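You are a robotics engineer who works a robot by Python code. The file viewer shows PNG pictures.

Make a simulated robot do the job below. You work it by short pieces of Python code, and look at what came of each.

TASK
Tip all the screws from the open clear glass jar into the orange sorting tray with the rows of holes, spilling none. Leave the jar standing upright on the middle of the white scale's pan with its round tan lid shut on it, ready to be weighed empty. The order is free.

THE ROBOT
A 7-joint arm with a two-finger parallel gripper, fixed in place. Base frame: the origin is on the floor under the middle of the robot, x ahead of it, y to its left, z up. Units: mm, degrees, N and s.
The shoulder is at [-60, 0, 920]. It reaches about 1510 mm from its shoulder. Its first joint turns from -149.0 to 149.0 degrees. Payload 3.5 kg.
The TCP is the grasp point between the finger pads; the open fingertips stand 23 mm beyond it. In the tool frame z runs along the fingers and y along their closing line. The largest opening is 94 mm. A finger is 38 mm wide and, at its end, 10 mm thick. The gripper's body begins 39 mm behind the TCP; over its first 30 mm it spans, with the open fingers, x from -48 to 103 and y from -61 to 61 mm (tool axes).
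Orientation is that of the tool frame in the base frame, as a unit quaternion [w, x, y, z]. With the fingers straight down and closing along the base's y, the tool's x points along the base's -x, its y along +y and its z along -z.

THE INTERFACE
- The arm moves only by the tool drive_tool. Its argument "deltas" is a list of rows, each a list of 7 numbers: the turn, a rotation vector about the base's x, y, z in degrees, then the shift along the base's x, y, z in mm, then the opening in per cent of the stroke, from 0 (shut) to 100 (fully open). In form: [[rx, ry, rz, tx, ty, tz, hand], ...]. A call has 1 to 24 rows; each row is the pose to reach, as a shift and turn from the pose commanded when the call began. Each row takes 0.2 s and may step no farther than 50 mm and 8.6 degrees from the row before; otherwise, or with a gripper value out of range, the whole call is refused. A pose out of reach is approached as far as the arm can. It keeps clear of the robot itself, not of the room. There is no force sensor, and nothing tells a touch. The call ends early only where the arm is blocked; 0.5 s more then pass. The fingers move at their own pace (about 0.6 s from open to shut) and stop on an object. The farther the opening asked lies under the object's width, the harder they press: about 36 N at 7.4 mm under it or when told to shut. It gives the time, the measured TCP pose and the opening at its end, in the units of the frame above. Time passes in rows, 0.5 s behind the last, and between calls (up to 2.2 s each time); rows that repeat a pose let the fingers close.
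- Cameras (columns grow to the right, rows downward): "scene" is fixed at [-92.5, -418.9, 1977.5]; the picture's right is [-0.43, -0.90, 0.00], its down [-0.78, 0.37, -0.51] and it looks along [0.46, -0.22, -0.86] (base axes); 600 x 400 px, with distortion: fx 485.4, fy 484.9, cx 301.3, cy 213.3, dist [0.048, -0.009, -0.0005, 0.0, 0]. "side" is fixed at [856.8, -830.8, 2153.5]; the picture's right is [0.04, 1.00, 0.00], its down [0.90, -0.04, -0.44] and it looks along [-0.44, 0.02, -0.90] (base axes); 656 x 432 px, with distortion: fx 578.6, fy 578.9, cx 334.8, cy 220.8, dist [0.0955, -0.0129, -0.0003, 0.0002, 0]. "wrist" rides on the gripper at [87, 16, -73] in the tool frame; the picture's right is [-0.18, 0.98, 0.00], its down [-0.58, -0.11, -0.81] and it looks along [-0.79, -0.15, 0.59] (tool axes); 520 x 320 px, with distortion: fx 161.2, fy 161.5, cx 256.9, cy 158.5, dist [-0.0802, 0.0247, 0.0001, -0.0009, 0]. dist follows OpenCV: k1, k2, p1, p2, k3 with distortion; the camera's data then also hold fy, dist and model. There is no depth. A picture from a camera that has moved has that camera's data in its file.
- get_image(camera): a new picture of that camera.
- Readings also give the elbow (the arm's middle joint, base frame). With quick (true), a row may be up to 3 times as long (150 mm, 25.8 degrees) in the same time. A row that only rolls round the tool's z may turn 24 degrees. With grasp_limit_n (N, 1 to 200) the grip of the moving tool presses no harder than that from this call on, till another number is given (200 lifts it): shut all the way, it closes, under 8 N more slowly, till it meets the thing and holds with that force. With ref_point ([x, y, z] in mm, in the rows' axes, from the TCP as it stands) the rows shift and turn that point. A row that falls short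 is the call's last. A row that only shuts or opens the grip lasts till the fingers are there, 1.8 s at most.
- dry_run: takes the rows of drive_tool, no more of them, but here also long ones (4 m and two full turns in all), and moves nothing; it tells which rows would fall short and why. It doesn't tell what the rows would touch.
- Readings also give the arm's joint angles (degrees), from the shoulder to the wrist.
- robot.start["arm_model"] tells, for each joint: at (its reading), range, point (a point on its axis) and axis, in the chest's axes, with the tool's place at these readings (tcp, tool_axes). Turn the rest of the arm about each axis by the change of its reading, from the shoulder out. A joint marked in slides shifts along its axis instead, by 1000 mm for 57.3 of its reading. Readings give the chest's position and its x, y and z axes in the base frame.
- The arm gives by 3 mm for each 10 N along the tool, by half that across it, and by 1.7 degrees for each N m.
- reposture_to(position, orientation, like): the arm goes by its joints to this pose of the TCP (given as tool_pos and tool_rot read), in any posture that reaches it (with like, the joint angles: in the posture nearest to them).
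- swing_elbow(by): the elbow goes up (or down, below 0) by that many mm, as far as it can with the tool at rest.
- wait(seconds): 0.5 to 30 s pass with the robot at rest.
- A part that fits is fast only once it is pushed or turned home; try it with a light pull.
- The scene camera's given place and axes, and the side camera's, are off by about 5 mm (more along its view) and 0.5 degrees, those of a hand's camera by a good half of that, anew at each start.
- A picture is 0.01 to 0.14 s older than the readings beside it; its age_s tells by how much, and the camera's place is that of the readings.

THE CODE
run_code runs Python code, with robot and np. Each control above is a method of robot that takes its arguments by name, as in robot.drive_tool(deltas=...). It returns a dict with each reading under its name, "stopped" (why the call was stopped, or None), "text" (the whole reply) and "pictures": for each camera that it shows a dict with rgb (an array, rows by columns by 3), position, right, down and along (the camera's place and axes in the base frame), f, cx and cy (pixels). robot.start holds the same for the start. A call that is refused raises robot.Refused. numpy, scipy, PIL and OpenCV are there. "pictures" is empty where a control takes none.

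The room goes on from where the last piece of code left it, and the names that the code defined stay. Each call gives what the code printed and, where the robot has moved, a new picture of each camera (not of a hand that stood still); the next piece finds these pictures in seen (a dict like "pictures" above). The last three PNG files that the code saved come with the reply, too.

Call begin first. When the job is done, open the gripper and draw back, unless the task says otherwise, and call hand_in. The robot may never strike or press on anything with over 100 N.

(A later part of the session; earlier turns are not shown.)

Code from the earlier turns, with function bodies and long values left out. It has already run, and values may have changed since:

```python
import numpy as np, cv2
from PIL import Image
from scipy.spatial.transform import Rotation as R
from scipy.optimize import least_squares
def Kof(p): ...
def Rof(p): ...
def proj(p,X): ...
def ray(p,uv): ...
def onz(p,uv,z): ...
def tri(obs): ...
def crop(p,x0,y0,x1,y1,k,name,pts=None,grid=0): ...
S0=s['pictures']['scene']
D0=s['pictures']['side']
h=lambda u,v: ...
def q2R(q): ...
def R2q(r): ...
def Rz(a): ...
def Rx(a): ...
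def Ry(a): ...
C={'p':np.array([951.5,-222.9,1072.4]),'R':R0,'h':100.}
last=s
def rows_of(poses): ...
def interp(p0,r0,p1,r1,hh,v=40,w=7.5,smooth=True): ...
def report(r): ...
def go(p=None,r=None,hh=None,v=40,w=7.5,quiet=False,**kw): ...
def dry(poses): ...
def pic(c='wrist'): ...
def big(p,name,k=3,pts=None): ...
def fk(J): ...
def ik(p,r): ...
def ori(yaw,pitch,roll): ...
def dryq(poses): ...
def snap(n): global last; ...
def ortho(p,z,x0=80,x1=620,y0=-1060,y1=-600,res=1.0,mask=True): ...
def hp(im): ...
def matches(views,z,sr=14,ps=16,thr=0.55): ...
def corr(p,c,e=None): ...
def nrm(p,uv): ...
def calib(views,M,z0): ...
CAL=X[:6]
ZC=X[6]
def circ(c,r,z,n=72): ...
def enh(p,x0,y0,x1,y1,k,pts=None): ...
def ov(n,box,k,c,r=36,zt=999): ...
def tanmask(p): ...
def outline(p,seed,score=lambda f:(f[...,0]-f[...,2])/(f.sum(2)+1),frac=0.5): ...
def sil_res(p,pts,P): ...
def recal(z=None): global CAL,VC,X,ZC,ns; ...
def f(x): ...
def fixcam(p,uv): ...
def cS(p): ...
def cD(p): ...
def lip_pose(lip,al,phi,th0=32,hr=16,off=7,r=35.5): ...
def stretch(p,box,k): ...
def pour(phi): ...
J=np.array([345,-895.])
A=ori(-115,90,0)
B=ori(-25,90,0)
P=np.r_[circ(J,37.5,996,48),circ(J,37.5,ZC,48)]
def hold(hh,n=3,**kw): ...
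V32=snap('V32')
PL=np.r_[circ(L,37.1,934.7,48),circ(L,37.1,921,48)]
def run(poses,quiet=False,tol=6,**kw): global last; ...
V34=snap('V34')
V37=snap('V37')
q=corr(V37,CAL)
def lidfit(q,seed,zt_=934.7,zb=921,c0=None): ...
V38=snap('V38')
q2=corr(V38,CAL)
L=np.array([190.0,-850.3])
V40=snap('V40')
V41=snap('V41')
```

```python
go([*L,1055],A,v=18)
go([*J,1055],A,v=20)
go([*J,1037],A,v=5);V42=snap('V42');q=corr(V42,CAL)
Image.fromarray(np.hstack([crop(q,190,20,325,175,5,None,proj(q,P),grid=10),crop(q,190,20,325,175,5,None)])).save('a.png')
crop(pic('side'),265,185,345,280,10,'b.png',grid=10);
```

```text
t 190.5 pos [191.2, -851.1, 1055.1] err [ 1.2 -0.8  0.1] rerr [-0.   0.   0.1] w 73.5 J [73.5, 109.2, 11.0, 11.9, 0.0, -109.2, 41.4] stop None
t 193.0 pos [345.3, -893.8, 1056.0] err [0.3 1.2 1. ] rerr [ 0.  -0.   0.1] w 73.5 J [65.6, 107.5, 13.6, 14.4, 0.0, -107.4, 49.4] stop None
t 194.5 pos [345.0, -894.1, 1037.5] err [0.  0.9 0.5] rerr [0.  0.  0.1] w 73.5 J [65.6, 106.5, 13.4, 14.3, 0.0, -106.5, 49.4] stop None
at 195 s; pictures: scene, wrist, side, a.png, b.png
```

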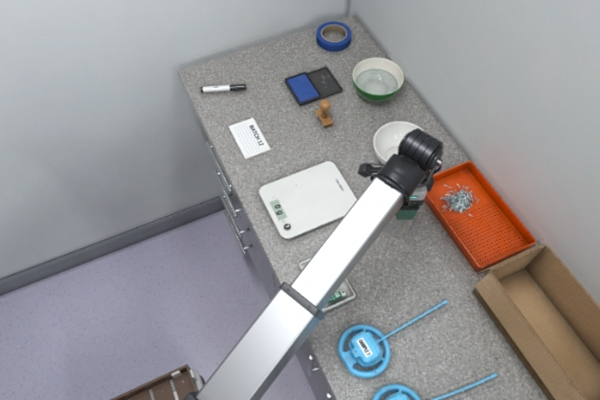

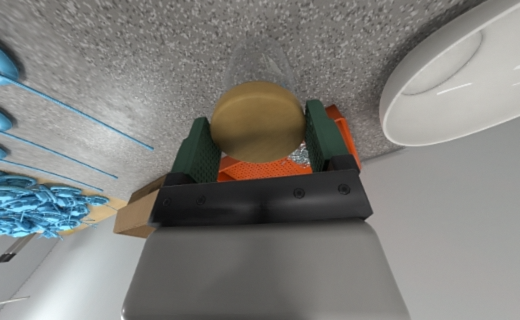

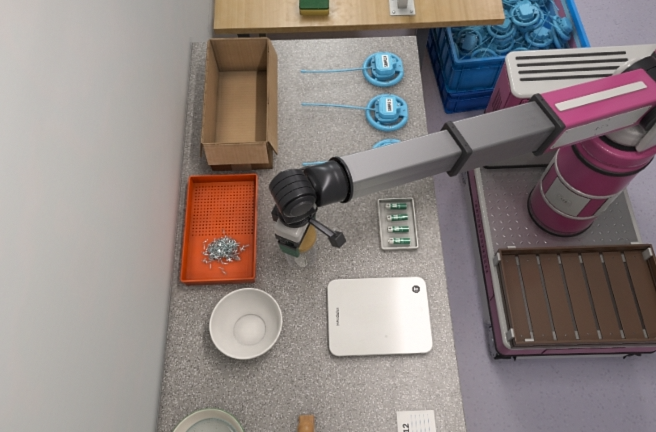

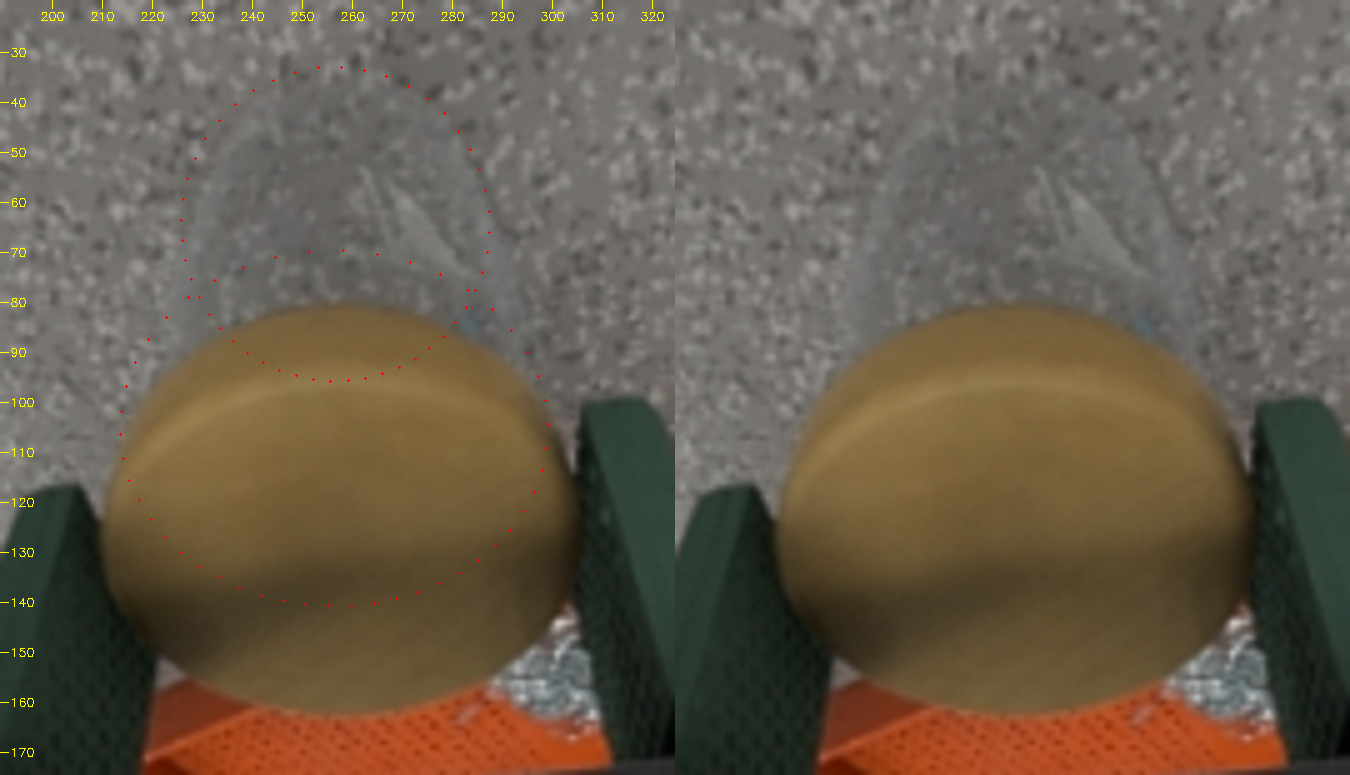

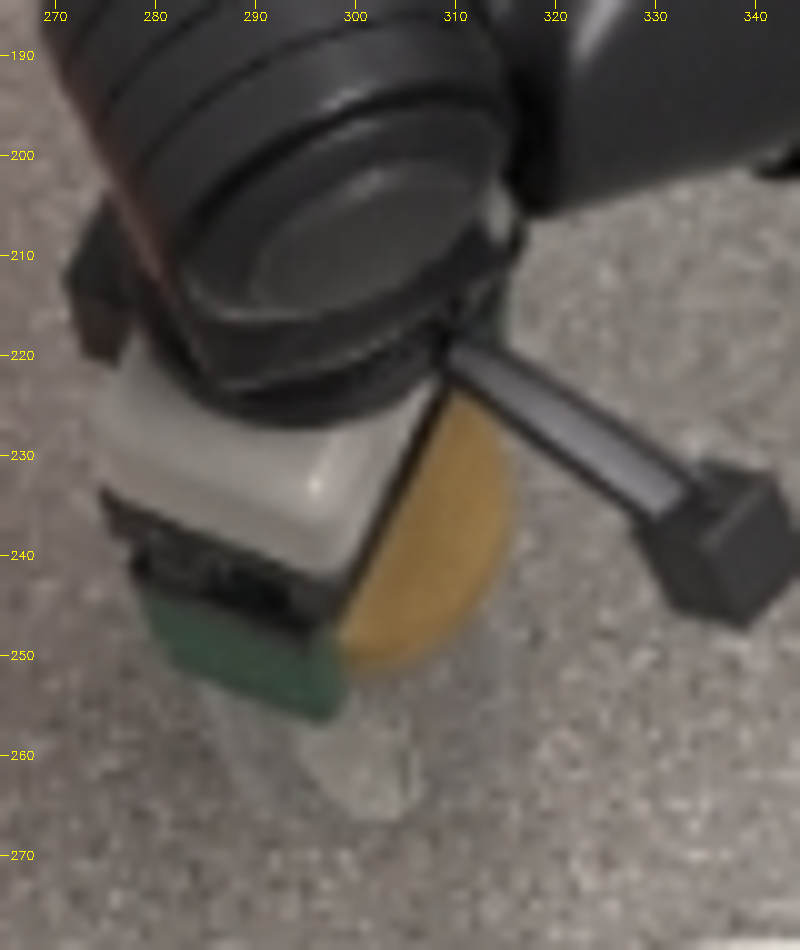

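```python
def vo(ref,cur):
    cur=corr(cur,CAL)
    M=matches({'r':ref,'c':cur},ZC,sr=6,ps=12,thr=0.7)
    M=[m for m in M if not(190<m[2][0]<325 and m[2][1]>25)]
    Pw=np.array([onz(ref,m[2],ZC) for m in M]);uv=np.array([m[3] for m in M])
    o=least_squares(lambda e:(proj(corr(cur,np.zeros(6),e),Pw)-uv).ravel(),np.zeros(6),loss='soft_l1',f_scale=.2)
    return corr(cur,np.zeros(6),o.x),len(M)
REF=corr(V42,CAL);REFP=C['p'].copy();REFR=C['R']
def truepose(cur):
    q,n=vo(REF,cur);dR=R.from_matrix(Rof(q).T@Rof(REF))
    p=q['position']+dR.apply(REFP-REF['position'])
    return p,np.degrees(dR.as_rotvec()),n
def lidpx(p):
    oo=outline(p,(256,115));return oo[:,1].min(),oo[:,1].max(),oo[:,0].min(),oo[:,0].max()
JT=J+[0.3,-0.5]
for z in [1034,1031,1029,1027,1025,1023,1021]:
    go([*JT,z],A,v=1.5,quiet=True);v=snap('tmp');p,rv,n=truepose(v)
    print(z,'read',last['tool_pos'],'vo-cmd',p-C['p'],np.round(rv,2).tolist(),n,'w',last['width'],lidpx(v))
    if p[2]-z>6: break
Image.fromarray(np.hstack([crop(V42,190,20,325,175,5,None,grid=10),crop(v,190,20,325,175,5,None,grid=10)])).save('a.png')
```

```text
1034 read [345.7, -895.7, 1034.9] vo-cmd [ 0.1 -0.5  0.1] [0.06, -0.03, 0.01] 53 w 73.5 (np.float64(80.125), np.float64(182.875), np.float64(208.375), np.float64(313.125))
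1031 read [346.0, -895.2, 1030.8] vo-cmd [ 0.2 -0.6  0.1] [-0.02, 0.02, -0.01] 46 w 73.5 (np.float64(80.375), np.float64(182.625), np.float64(208.125), np.float64(313.125))
1029 read [345.6, -895.8, 1029.6] vo-cmd [ 0.1 -0.8  0.3] [0.04, -0.0, -0.0] 67 w 73.5 (np.float64(80.125), np.float64(182.625), np.float64(208.125), np.float64(313.375))
1027 read [346.3, -895.5, 1026.5] vo-cmd [ 0.2 -0.3  0.3] [-0.0, -0.01, -0.01] 63 w 73.5 (np.float64(80.125), np.float64(182.625), np.float64(208.125), np.float64(313.375))
1025 read [345.9, -896.8, 1026.1] vo-cmd [ 0.1 -0.6  0.7] [0.03, -0.02, -0.01] 57 w 73.5 (np.float64(80.375), np.float64(182.625), np.float64(208.375), np.float64(313.125))
1023 read [346.1, -896.0, 1025.0] vo-cmd [ 0.2 -0.7  0.5] [-0.0, 0.04, -0.01] 56 w 73.5 (np.float64(80.625), np.float64(182.625), np.float64(208.375), np.float64(313.125))
1021 read [344.9, -895.7, 1021.3] vo-cmd [-0.  -1.   0.1] [0.06, -0.03, -0.02] 60 w 73.5 (np.float64(80.375), np.float64(182.625), np.float64(208.375), np.float64(312.875))
at 204 s; pictures: scene, wrist, side, a.png
```

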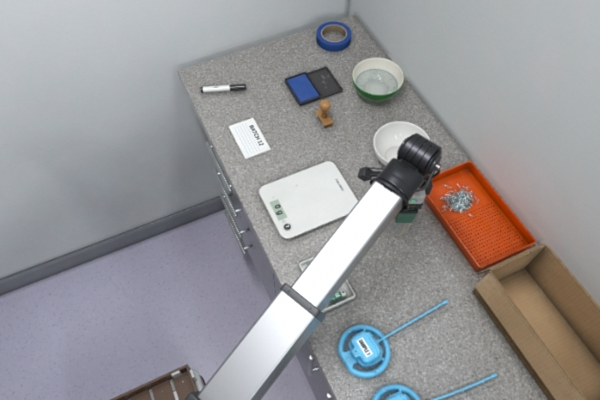

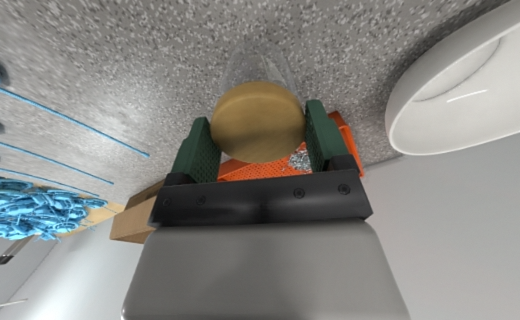

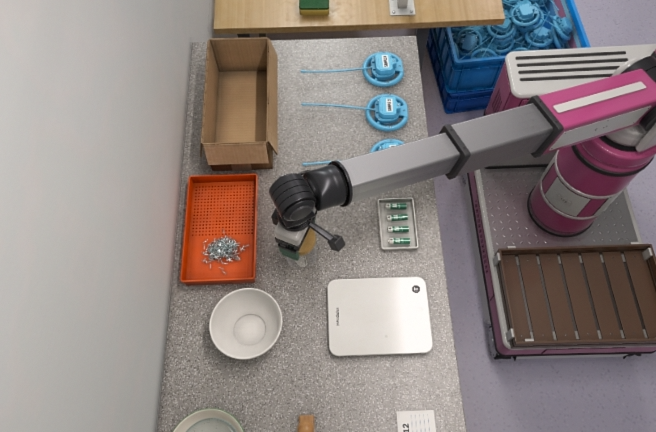

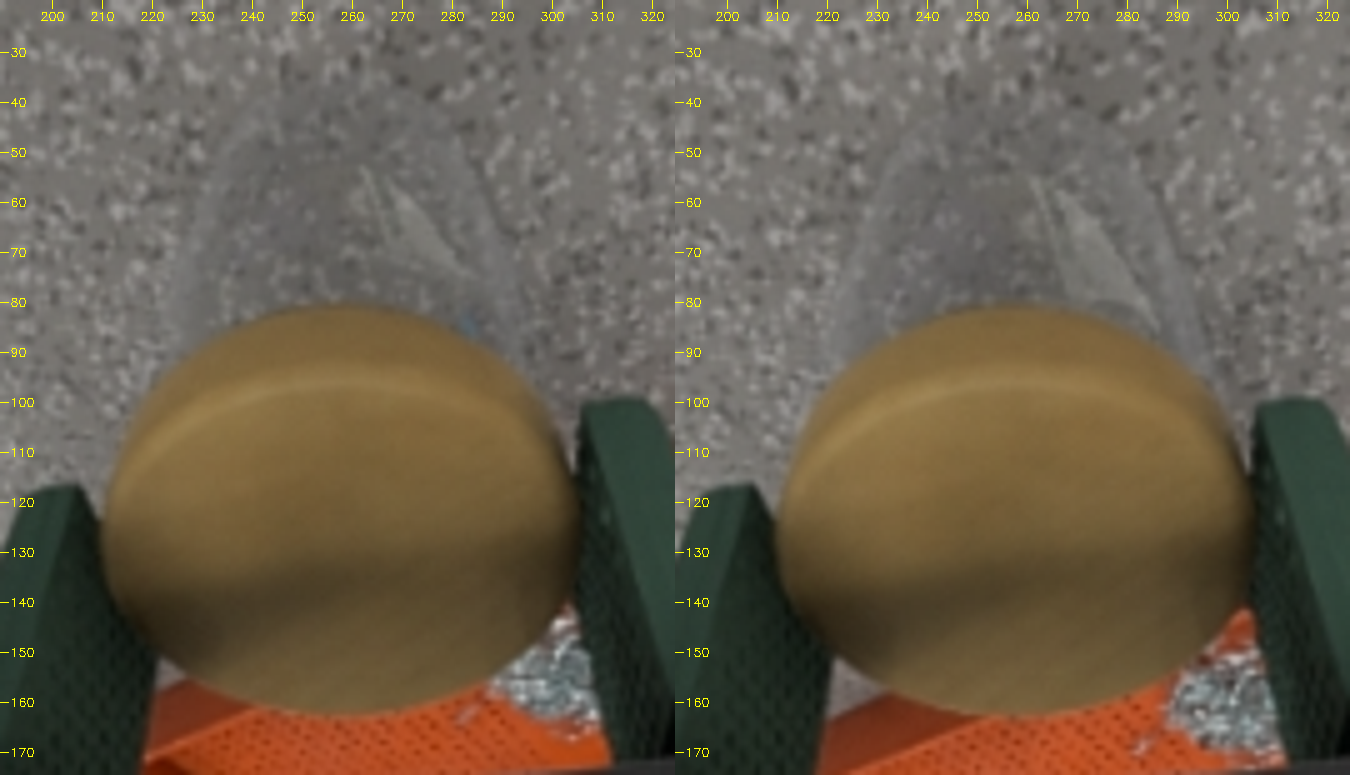

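```python
for z in [1019,1017,1015,1013,1011,1009,1007]:
    C0=C['p'].copy()
    run(interp(C['p'],C['R'],[*JT,z],A,60,1.5),quiet=True,tol=14);v=snap('tmp');p,rv,n=truepose(v)
    print(z,'read',last['tool_pos'],'vo',p,'vo-cmd',p-C['p'],np.round(rv,2).tolist(),n,'w',last['width'],lidpx(v)[0])
    if p[2]-z>8: break
Image.fromarray(np.hstack([crop(V42,190,20,325,175,5,None,grid=10),crop(v,190,20,325,175,5,None,grid=10)])).save('a.png')
```

```text
1019 read [344.8, -895.7, 1020.8] vo [ 345.3 -896.6 1020.6] vo-cmd [-0.  -1.1  1.6] [-0.0, 0.03, -0.02] 62 w 73.5 80.375
1017 read [344.8, -895.7, 1020.8] vo [ 345.3 -896.6 1020.5] vo-cmd [-0.  -1.1  3.5] [-0.01, 0.03, -0.02] 63 w 73.5 80.375
1015 read [344.8, -895.7, 1020.8] vo [ 345.3 -896.4 1020.6] vo-cmd [-0.  -0.9  5.6] [-0.05, 0.03, -0.01] 64 w 73.5 80.375
1013 read [344.8, -895.6, 1020.8] vo [ 345.2 -896.5 1020.5] vo-cmd [-0.1 -1.   7.5] [-0.01, 0.02, -0.02] 62 w 73.5 80.625
1011 read [344.9, -895.5, 1020.8] vo [ 345.3 -896.3 1020.5] vo-cmd [ 0.  -0.8  9.5] [-0.16, 0.02, -0.04] 64 w 73.5 80.625
at 209 s; pictures: scene, wrist, side, a.png
```

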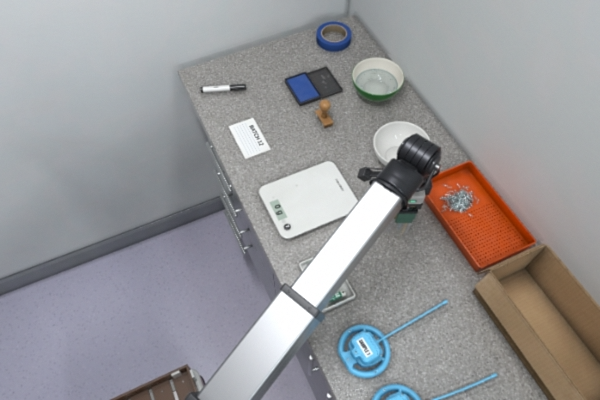

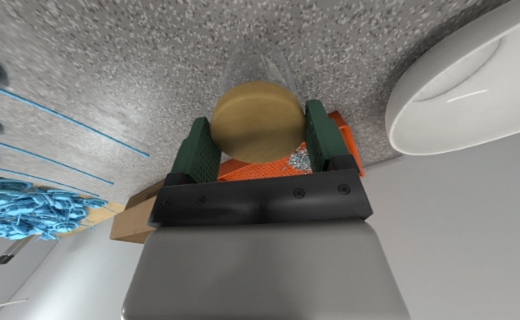

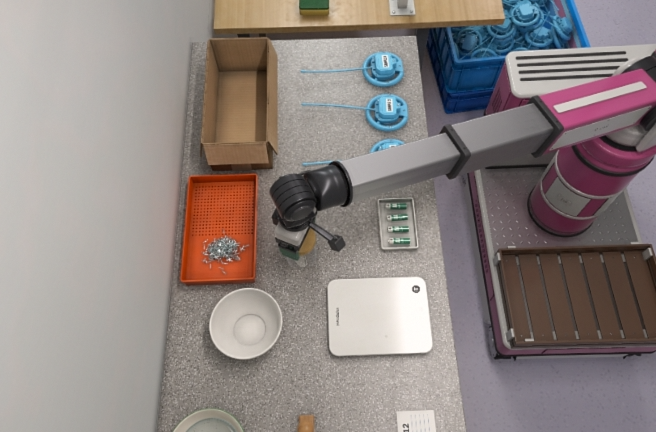

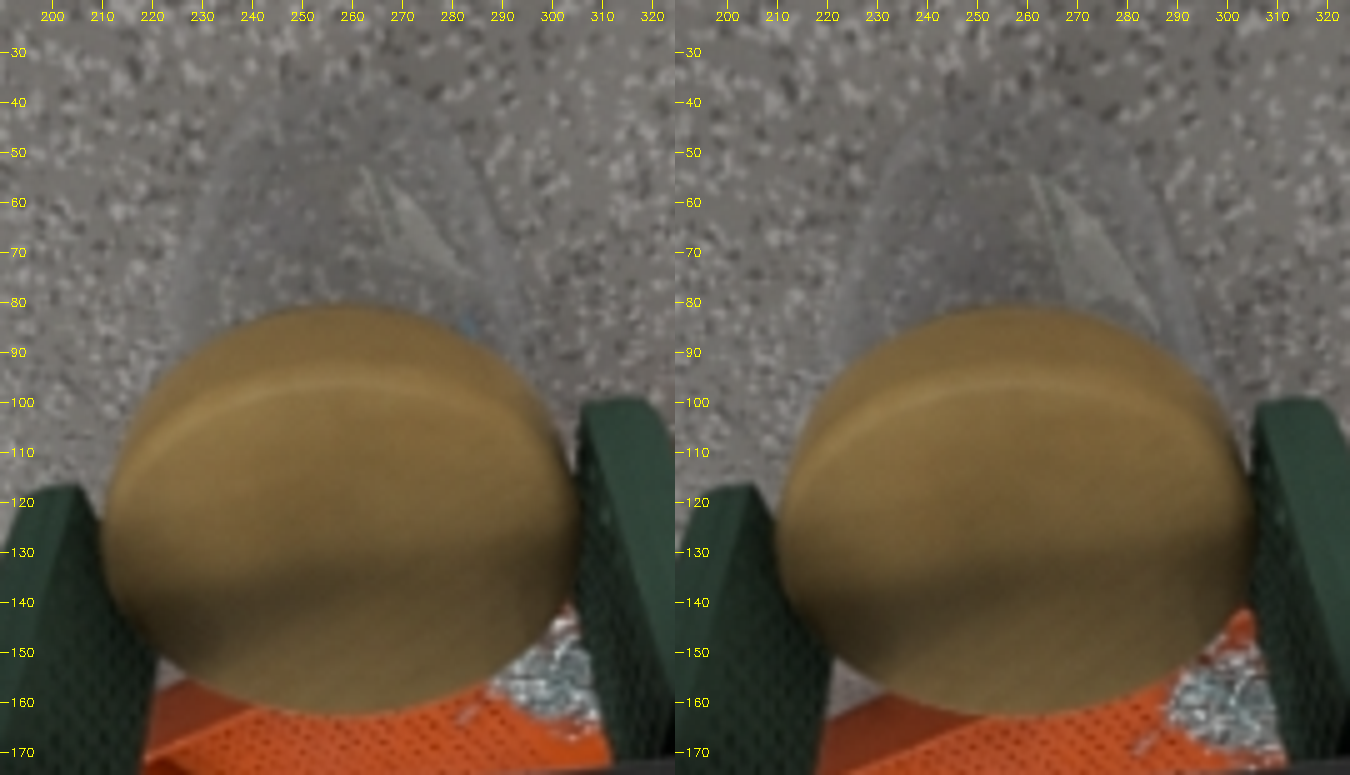

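```python
run(interp(C['p'],C['R'],[*JT,1021],A,60,3),tol=14);V43=snap('V43');D43=pic('side')
go([*JT,1028],A,v=1.5);V44=snap('V44');D44=pic('side')
p,rv,n=truepose(V44);print(p-C['p'])
Image.fromarray(np.hstack([crop(V43,200,20,315,125,7,None,grid=10),crop(V44,200,20,315,125,7,None,grid=10)])).save('a.png')
```

```text
t 210.6 pos [345.0, -895.3, 1021.2] err [-0.3  0.2  0.2] rerr [ 0.1 -0.1  0.1] w 73.5 J [65.6, 105.6, 13.4, 14.2, 0.0, -105.6, 49.4] stop None
t 212.6 pos [346.6, -895.1, 1027.7] err [ 1.3  0.4 -0.3] rerr [0.  0.  0.1] w 73.5 J [65.6, 106.0, 13.4, 14.2, 0.0, -106.0, 49.4] stop None
[ 0.1 -0.6 -1. ]
at 213 s; pictures: scene, wrist, side, a.png
```

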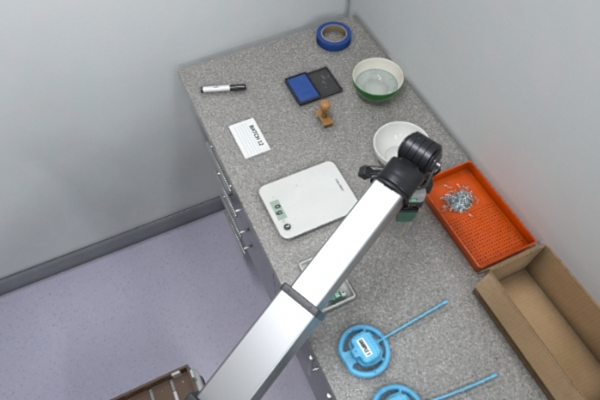

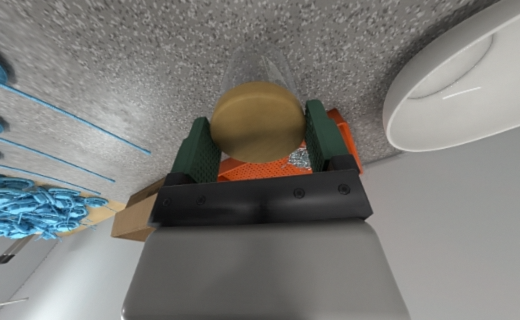

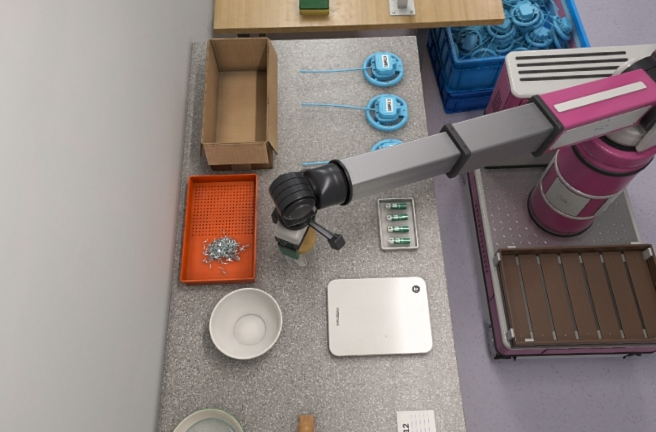

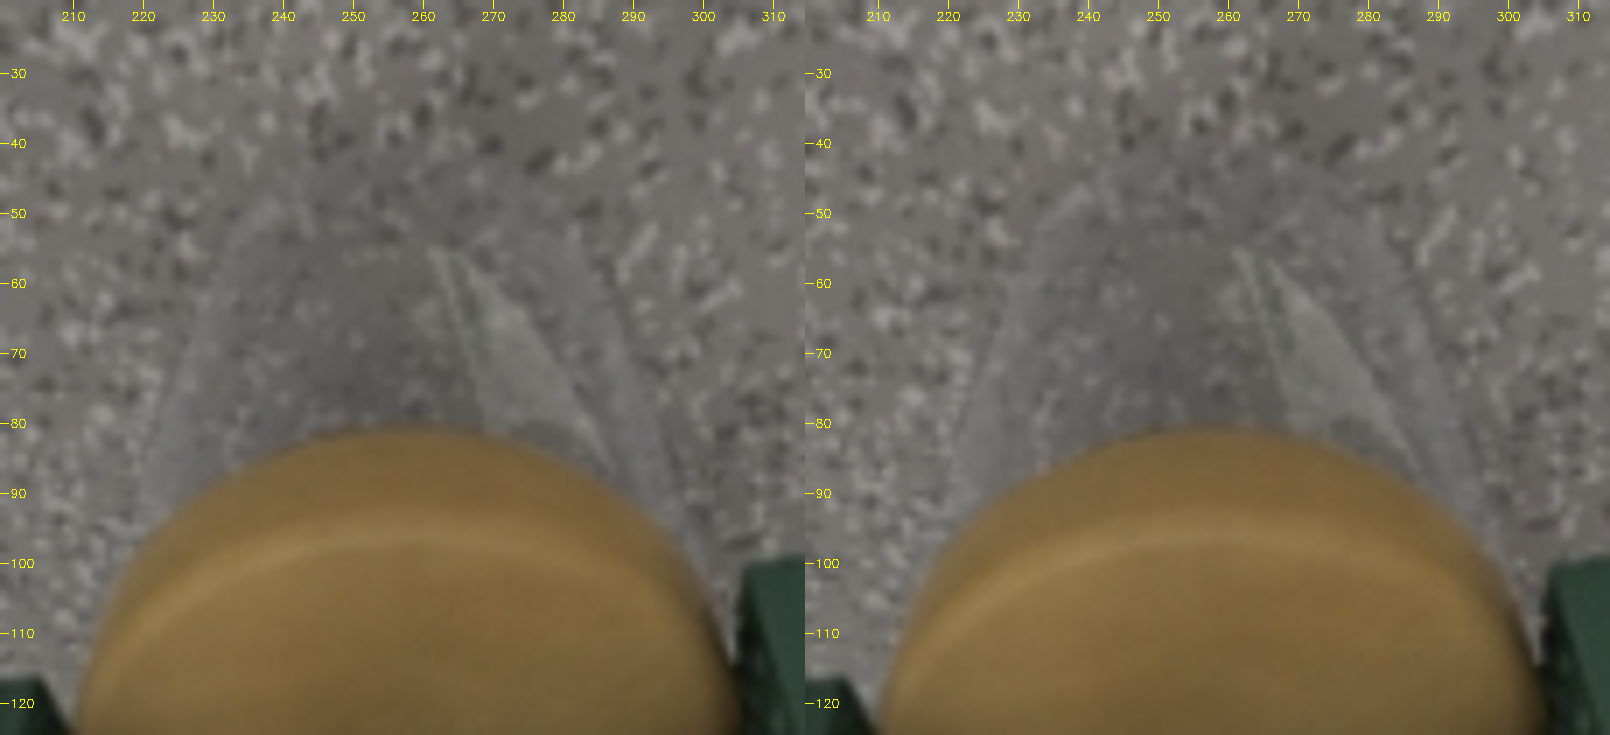

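```python
go([*JT,1033],A,v=1.5);V45=snap('V45')
go([*JT,1021],A,v=2)
run(interp(C['p'],C['R'],[*JT,1014],A,60,2),tol=14)
run(interp(C['p'],C['R'],[*JT,1020.5],A,60,3),tol=14)
hold(82,2,quiet=True);hold(100,4)
go([*JT,982],A,v=8)
hold(84,3,quiet=True,grasp_limit_n=28);hold(60,6);V46=snap('V46')
go([*JT,992],A,v=3,quiet=True)
go([*JT,1022],A,v=8);V47=snap('V47')
Image.fromarray(np.hstack([crop(V43,200,20,315,125,7,None,grid=10),crop(V45,200,20,315,125,7,None,grid=10)])).save('a.png')
Image.fromarray(np.hstack([crop(V46,170,30,350,200,4,None,grid=10),crop(V47,170,30,350,200,4,None,grid=10)])).save('b.png')
```

```text
t 214.6 pos [345.7, -896.6, 1034.4] err [ 0.4 -1.1  1.4] rerr [0.  0.  0.1] w 73.5 J [65.6, 106.3, 13.5, 14.3, 0.0, -106.3, 49.4] stop None
t 217.0 pos [345.8, -894.7, 1020.6] err [ 0.5  0.8 -0.4] rerr [-0.  -0.2  0.1] w 73.5 J [65.6, 105.7, 13.3, 14.2, 0.0, -105.5, 49.3] stop None
t 218.3 pos [345.8, -894.6, 1020.6] err [0.5 0.9 6.6] rerr [-0.2 -0.1  0.1] w 73.5 J [65.6, 105.6, 13.4, 14.2, -0.1, -105.5, 49.3] stop None
t 219.6 pos [346.0, -894.3, 1020.6] err [0.7 1.2 0.1] rerr [-0.2 -0.1 -0. ] w 73.5 J [65.5, 105.7, 13.3, 14.1, -0.1, -105.5, 49.4] stop None
t 221.5 pos [345.3, -895.1, 1021.4] err [0.  0.4 0.9] rerr [ 0.2 -0.   0.1] w 94.0 J [65.6, 105.6, 13.3, 14.2, 0.0, -105.6, 49.4] stop None
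t 223.3 pos [346.5, -895.6, 983.0] err [ 1.2 -0.1  1. ] rerr [ 0.2 -0.   0.1] w 94.0 J [65.5, 103.5, 13.1, 13.9, 0.0, -103.5, 49.4] stop None
t 226.0 pos [346.4, -895.5, 982.9] err [1.1 0.  0.9] rerr [-0.3  0.1  0.1] w 74.8 J [65.5, 103.5, 13.1, 13.9, -0.2, -103.3, 49.4] stop None
t 229.5 pos [346.1, -895.4, 1022.5] err [0.8 0.1 0.5] rerr [-0.3  0.1  0.1] w 74.8 J [65.5, 105.8, 13.4, 14.1, -0.2, -105.6, 49.4] stop None
at 230 s; pictures: scene, wrist, side, a.png, b.png
```

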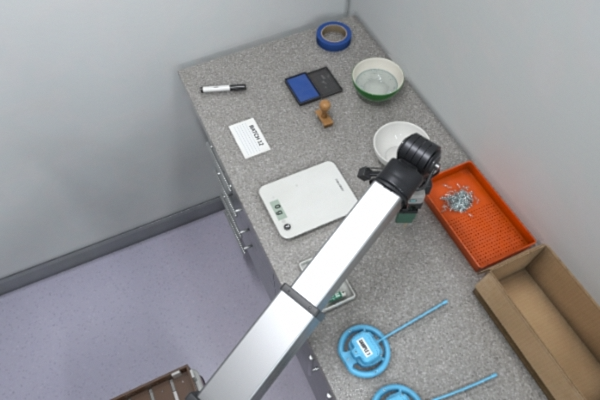

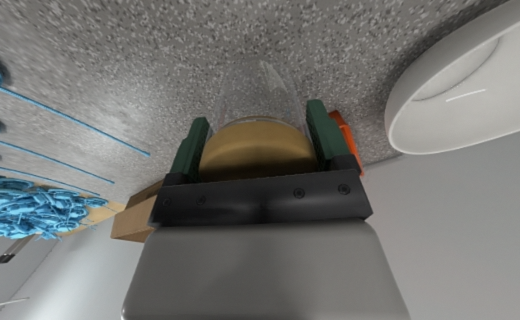

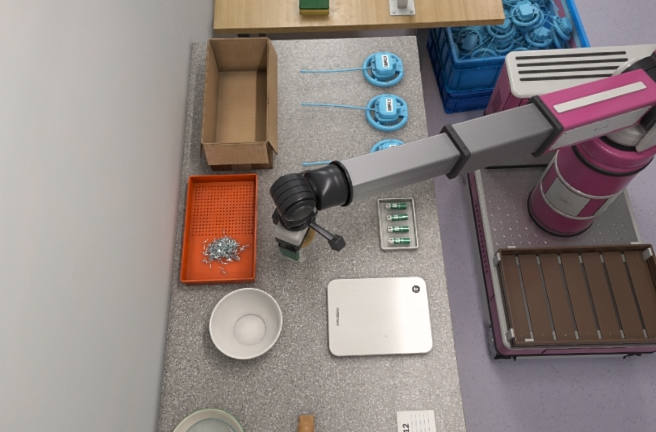

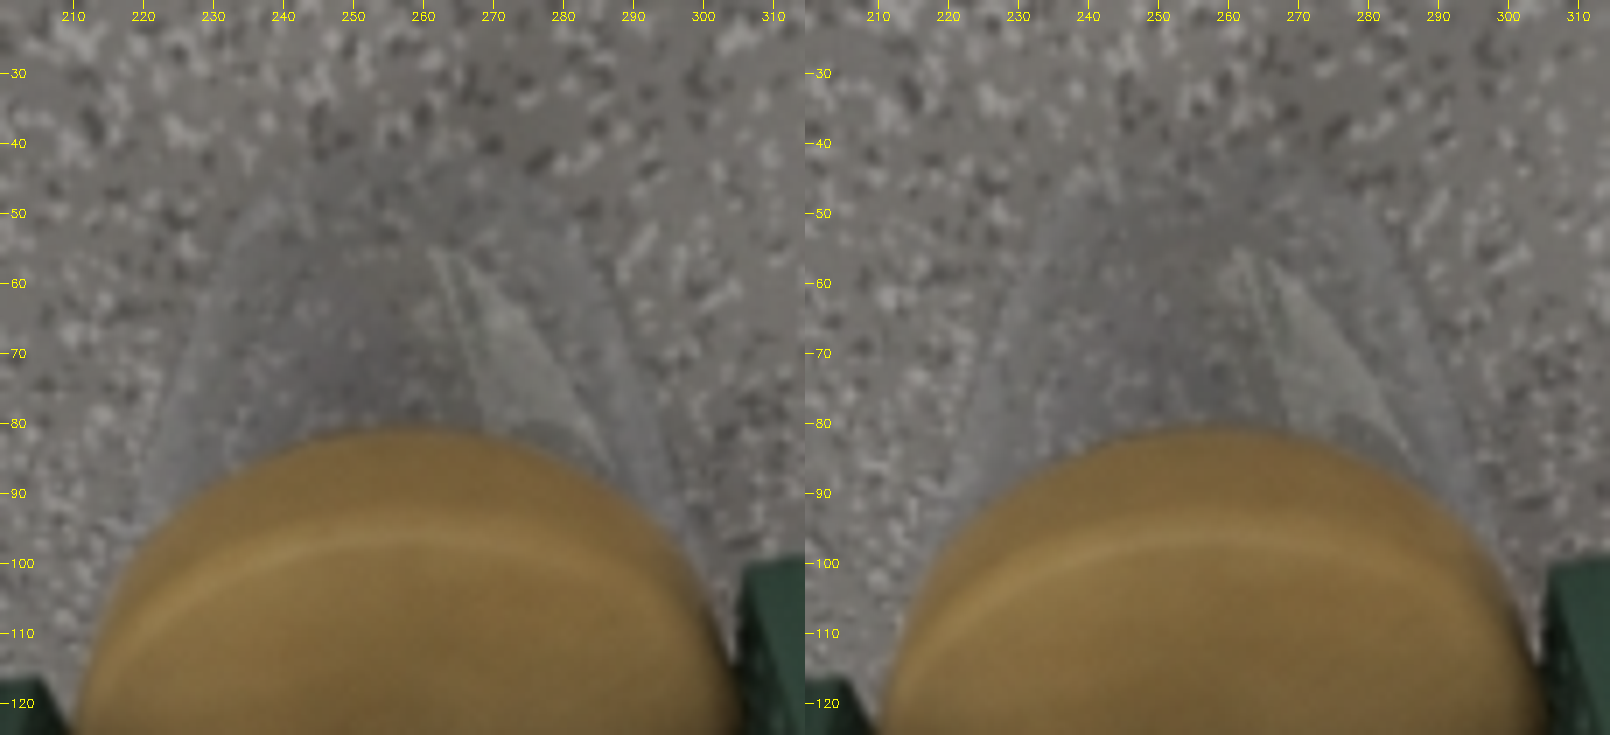

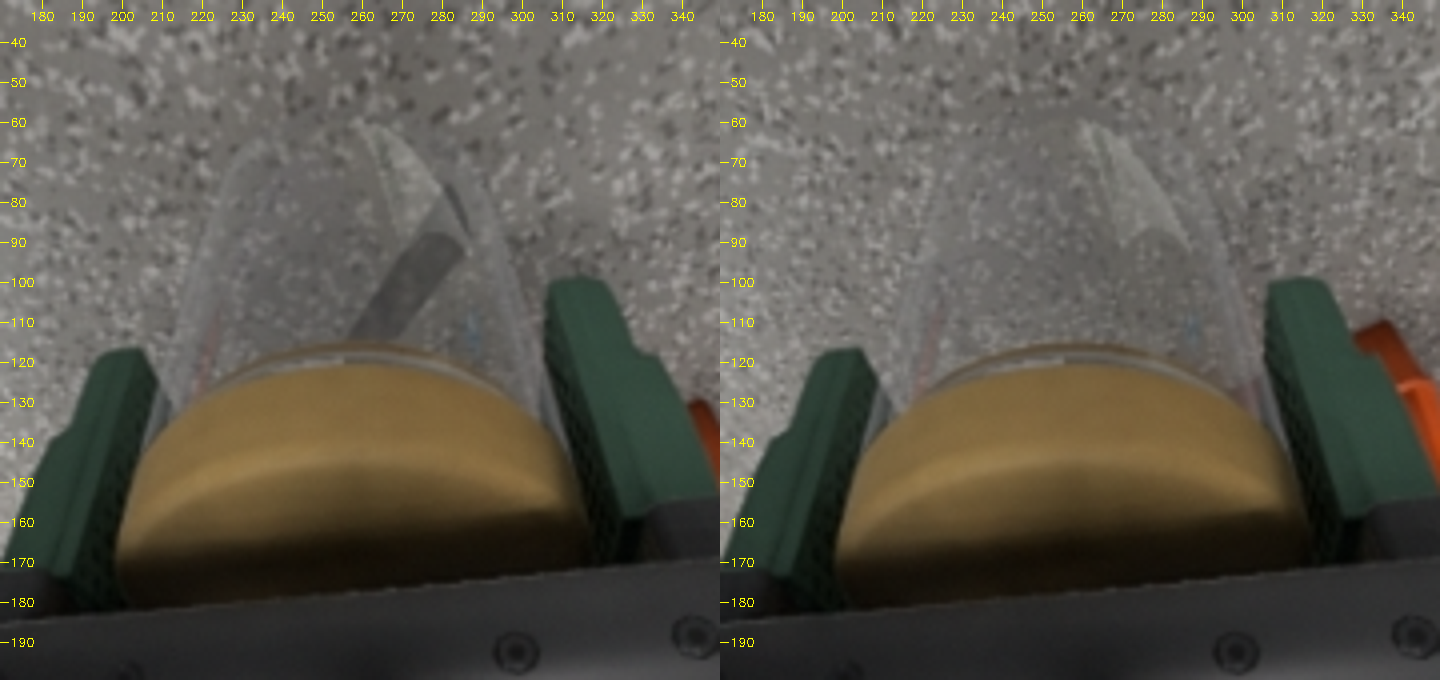

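```python
SC=np.array([499.5,-734.])
dry([([*SC,1025],A,60),([*SC,1000],A,60),([*SC,1075],A,100)])
go([*SC,1025],A,v=18)
go([*SC,1006],A,v=6);V48=snap('V48');big(V48,'a.png')
```

```text
every row is in reach
t 233.3 pos [500.3, -734.7, 1025.5] err [ 0.8 -0.7  0.5] rerr [-0.3  0.1  0.1] w 74.8 J [52.6, 106.8, 11.8, 12.5, -0.3, -106.7, 62.3] stop None
t 234.8 pos [501.0, -734.5, 1006.5] err [ 1.5 -0.5  0.5] rerr [-0.3  0.1  0.1] w 74.8 J [52.5, 105.8, 11.6, 12.4, -0.2, -105.6, 62.4] stop None
at 235 s; pictures: scene, wrist, side, a.png
```

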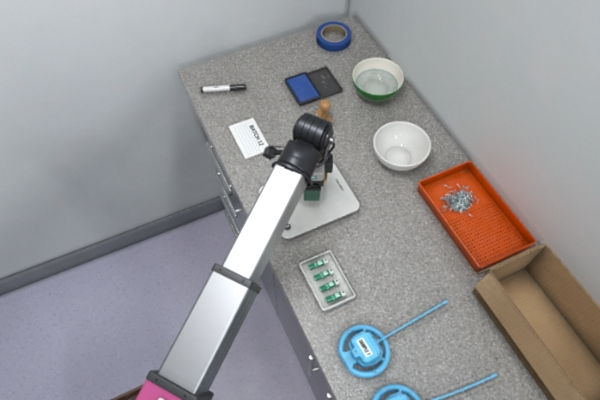

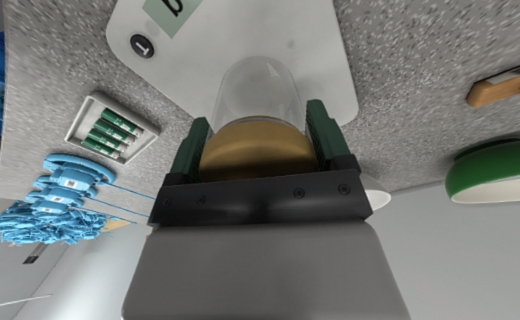

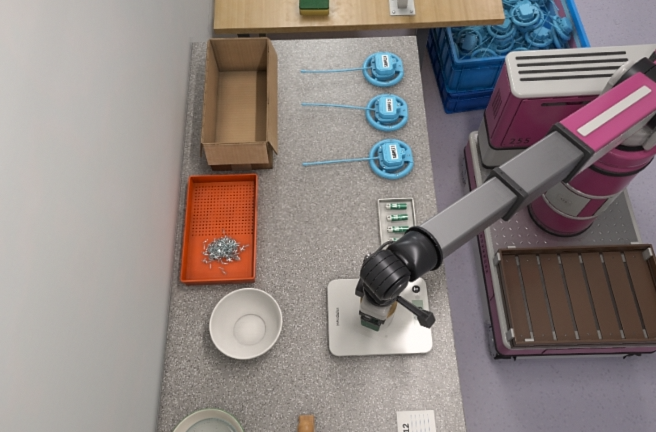

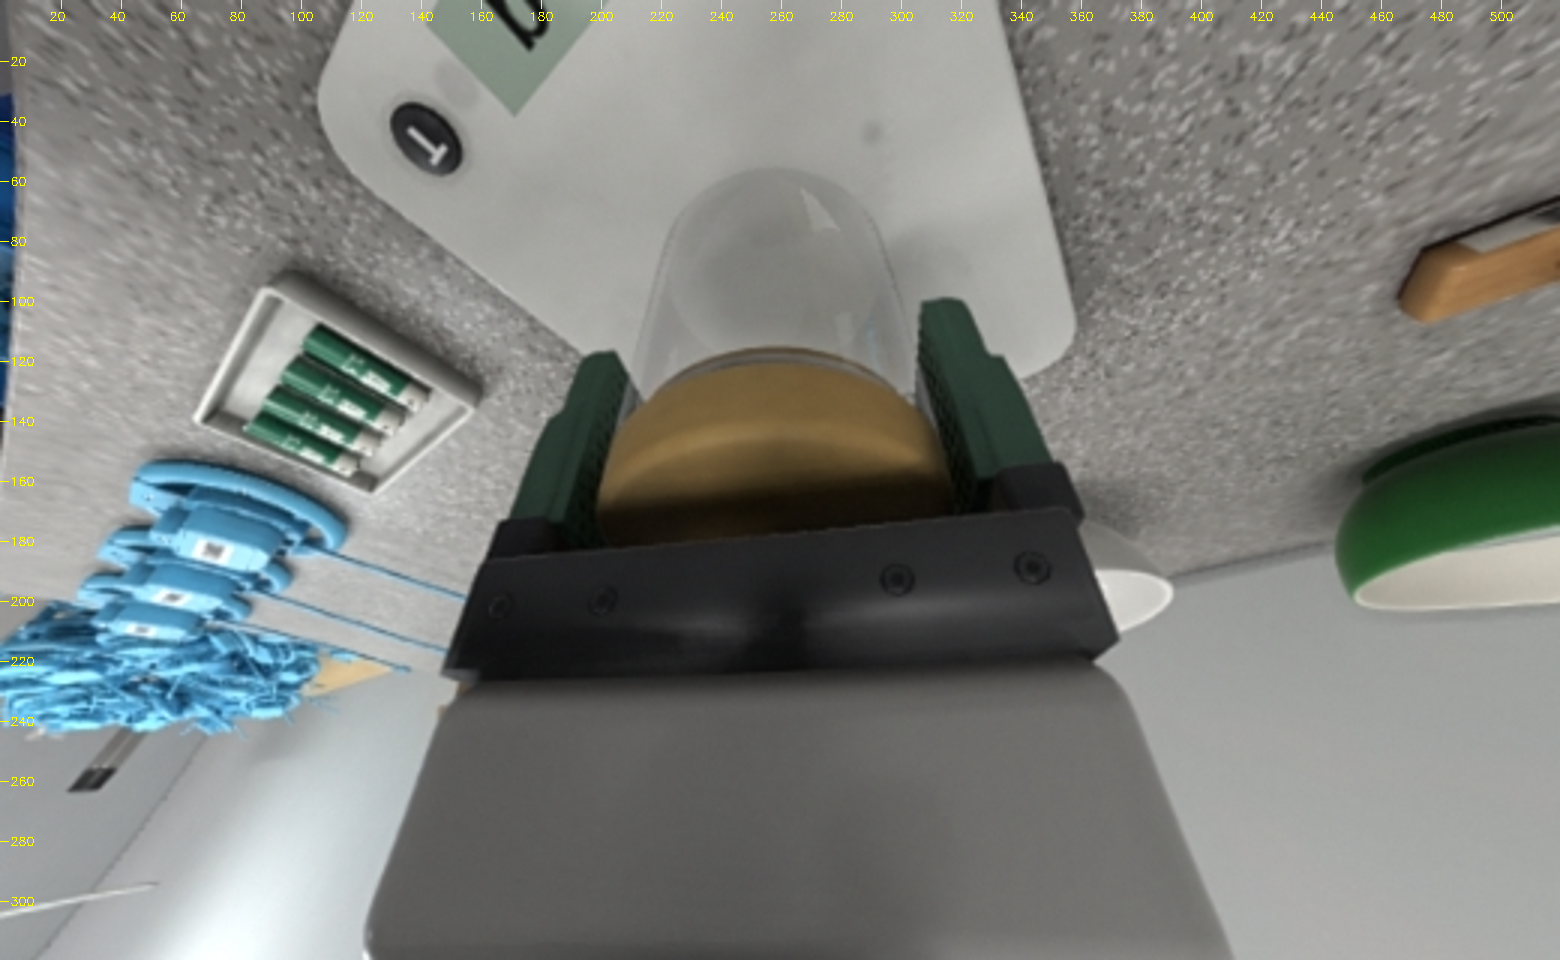

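```python
q=corr(V48,CAL)
print('btn',tri([(q,(142,45.5)),(cD(D0),h(832,578)),(cS(S0),h(574,454))]),'dot',tri([(q,(290.3,44)),(cD(D0),h(772,673)),(cS(S0),h(593,370))]))
go([*SC,1001],A,v=1.5);snap('tmp')
go([*SC,998.5],A,v=1);V49=snap('V49')
hold(82,2,quiet=True);hold(88,2,quiet=True);hold(100,3)
V50=snap('V50')
go([*SC,1040],A,v=8,quiet=True)
go([*SC,1085],A,v=15);V51=snap('V51')
Image.fromarray(np.hstack([crop(V49,100,0,370,200,3,None,grid=20),crop(V50,100,0,370,200,3,None,grid=20)])).save('a.png')
big(V51,'b.png')
```

```text
btn (array([ 444.7, -642.9,  928.2]), [1.1, 1.1, 0.4]) dot (array([ 547.7, -716.8,  929.1]), [0.8, 0.7, 0.4])
t 236.7 pos [500.1, -733.9, 1002.5] err [0.6 0.1 1.5] rerr [-0.3  0.1  0.1] w 74.8 J [52.6, 105.5, 11.6, 12.3, -0.2, -105.4, 62.3] stop None
t 238.3 pos [499.8, -733.7, 1000.5] err [0.3 0.3 2. ] rerr [-0.3  0.1  0.1] w 74.8 J [52.5, 105.4, 11.6, 12.3, -0.3, -105.2, 62.4] stop None
t 241.7 pos [500.1, -733.5, 999.2] err [0.6 0.5 0.7] rerr [-0.  -0.2 -0. ] w 93.5 J [52.6, 105.3, 11.6, 12.3, 0.0, -105.3, 62.3] stop None
t 245.6 pos [500.7, -733.6, 1085.1] err [1.2 0.4 0.1] rerr [-0.  -0.2 -0. ] w 93.5 J [52.6, 110.1, 12.3, 13.0, 0.0, -110.1, 62.4] stop None
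at 246 s; pictures: scene, wrist, side, a.png, b.png
```

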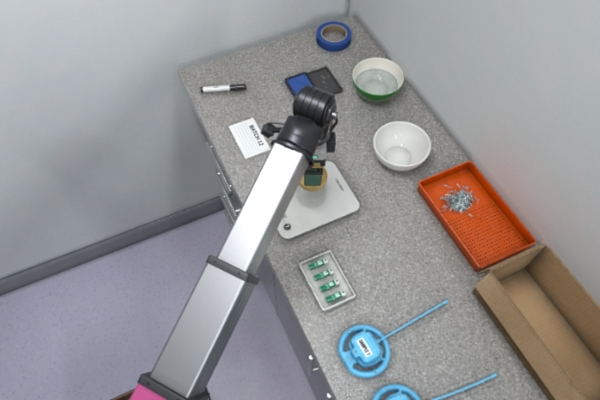

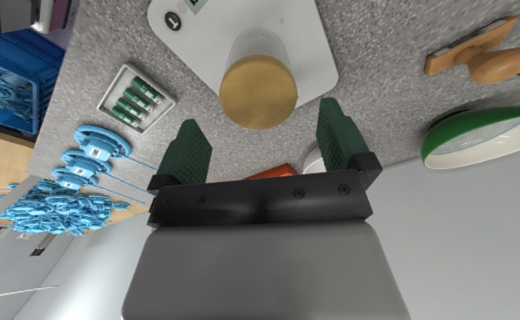

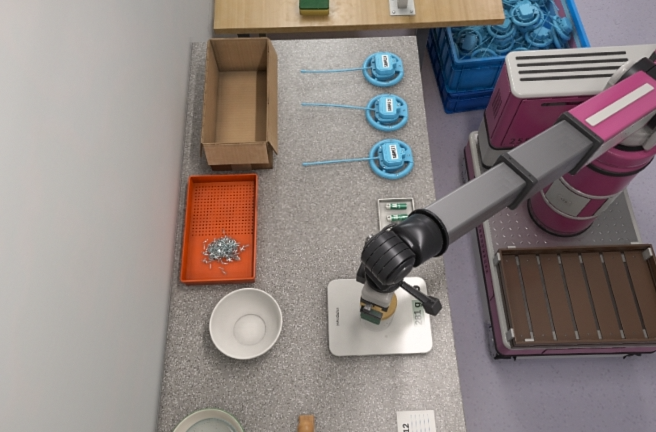

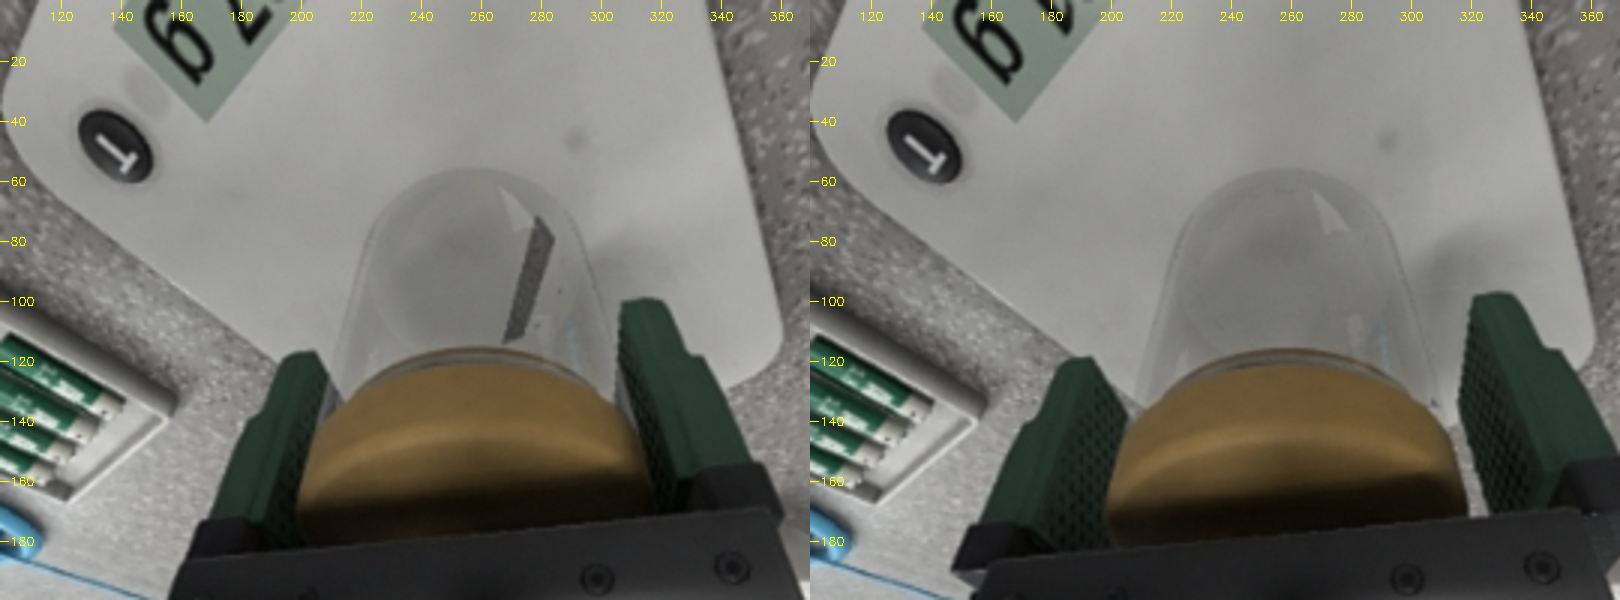

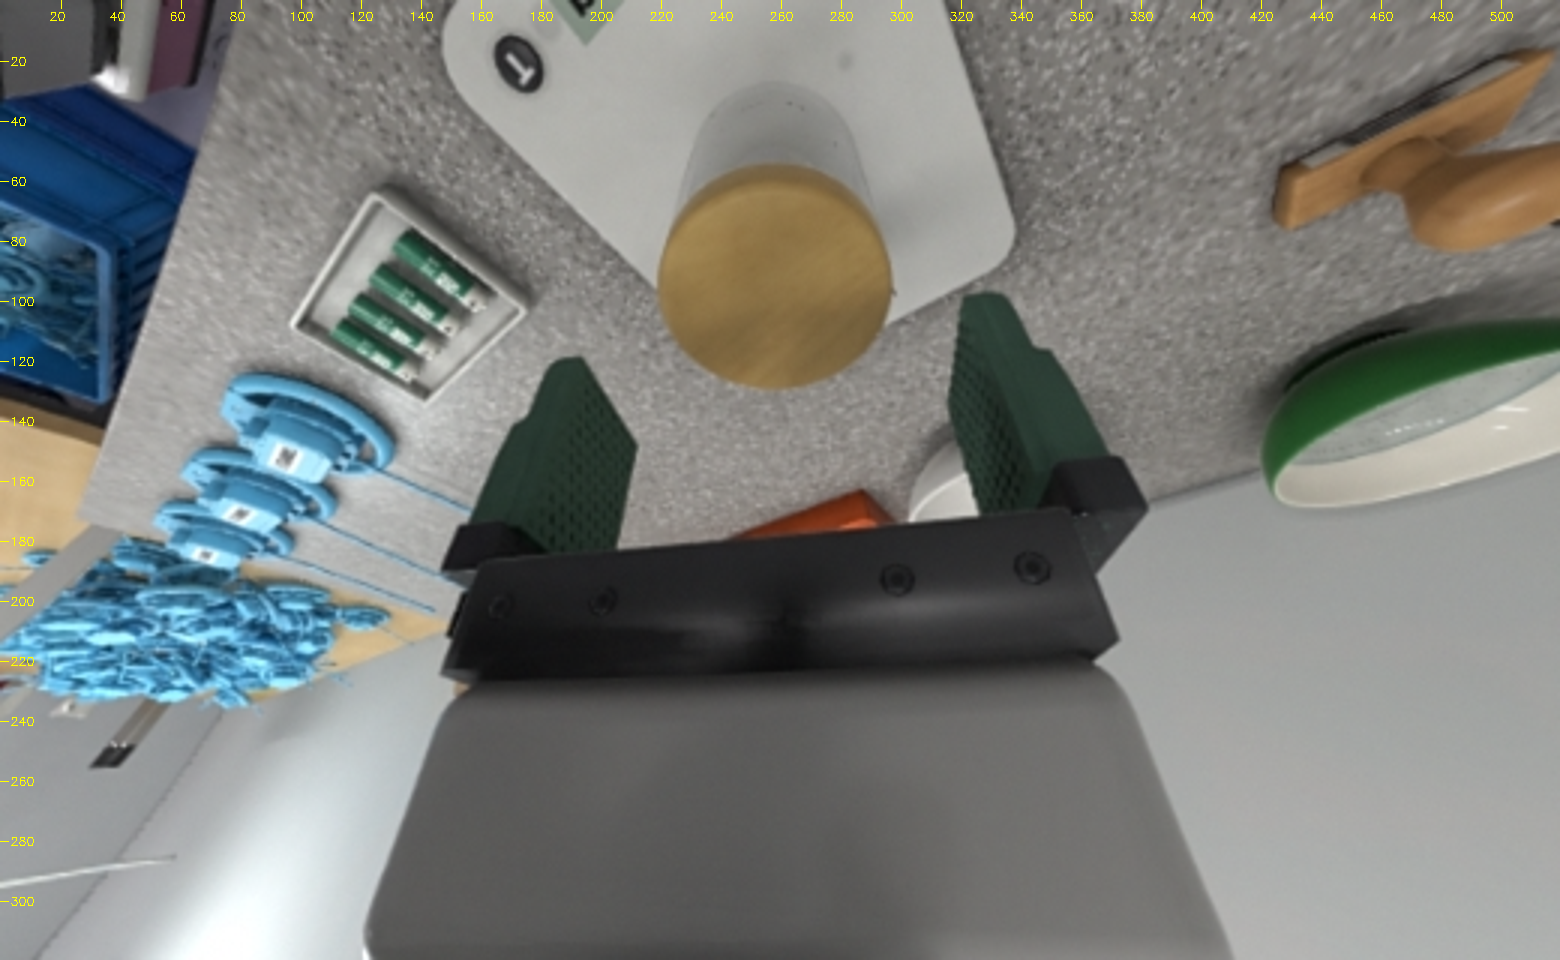

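```python
p1=([345,-1040,1075],ori(-110,90,0),100);p2=([360,-800,1100],ori(-90,60,0),100);p3=([415,-660,1065],ori(-35,42,0),100)
r=dry([([380,-880,1095],A,100),p1,p2,p3])
if 'every row' in r['text']:
    go([380,-880,1095],A,v=30,quiet=True);V52=snap('V52')
    go(*p1[:2],v=25);V53=snap('V53')
    go(*p2[:2],v=30,quiet=True)
    go(*p3[:2],v=25);V54=snap('V54')
    crop(V52,100,0,420,190,5,'a.png');crop(V53,100,0,420,190,5,'b.png');crop(V54,170,0,380,150,7,'c.png')
```

```text
every row is in reach
t 251.0 pos [346.2, -1040.0, 1076.4] err [1.2 0.  1.4] rerr [0.  0.  0.2] w 93.5 J [68.6, 106.5, 17.5, 18.2, -0.1, -106.5, 41.1] stop None
t 256.6 pos [416.8, -660.1, 1066.8] err [ 1.8 -0.1  1.8] rerr [-0.1 -0.1 -0.1] w 93.5 J [57.5, 110.7, 5.5, 6.1, 18.2, -65.8, -23.1] stop None
at 257 s; pictures: scene, wrist, side, a.png, b.png, c.png
```

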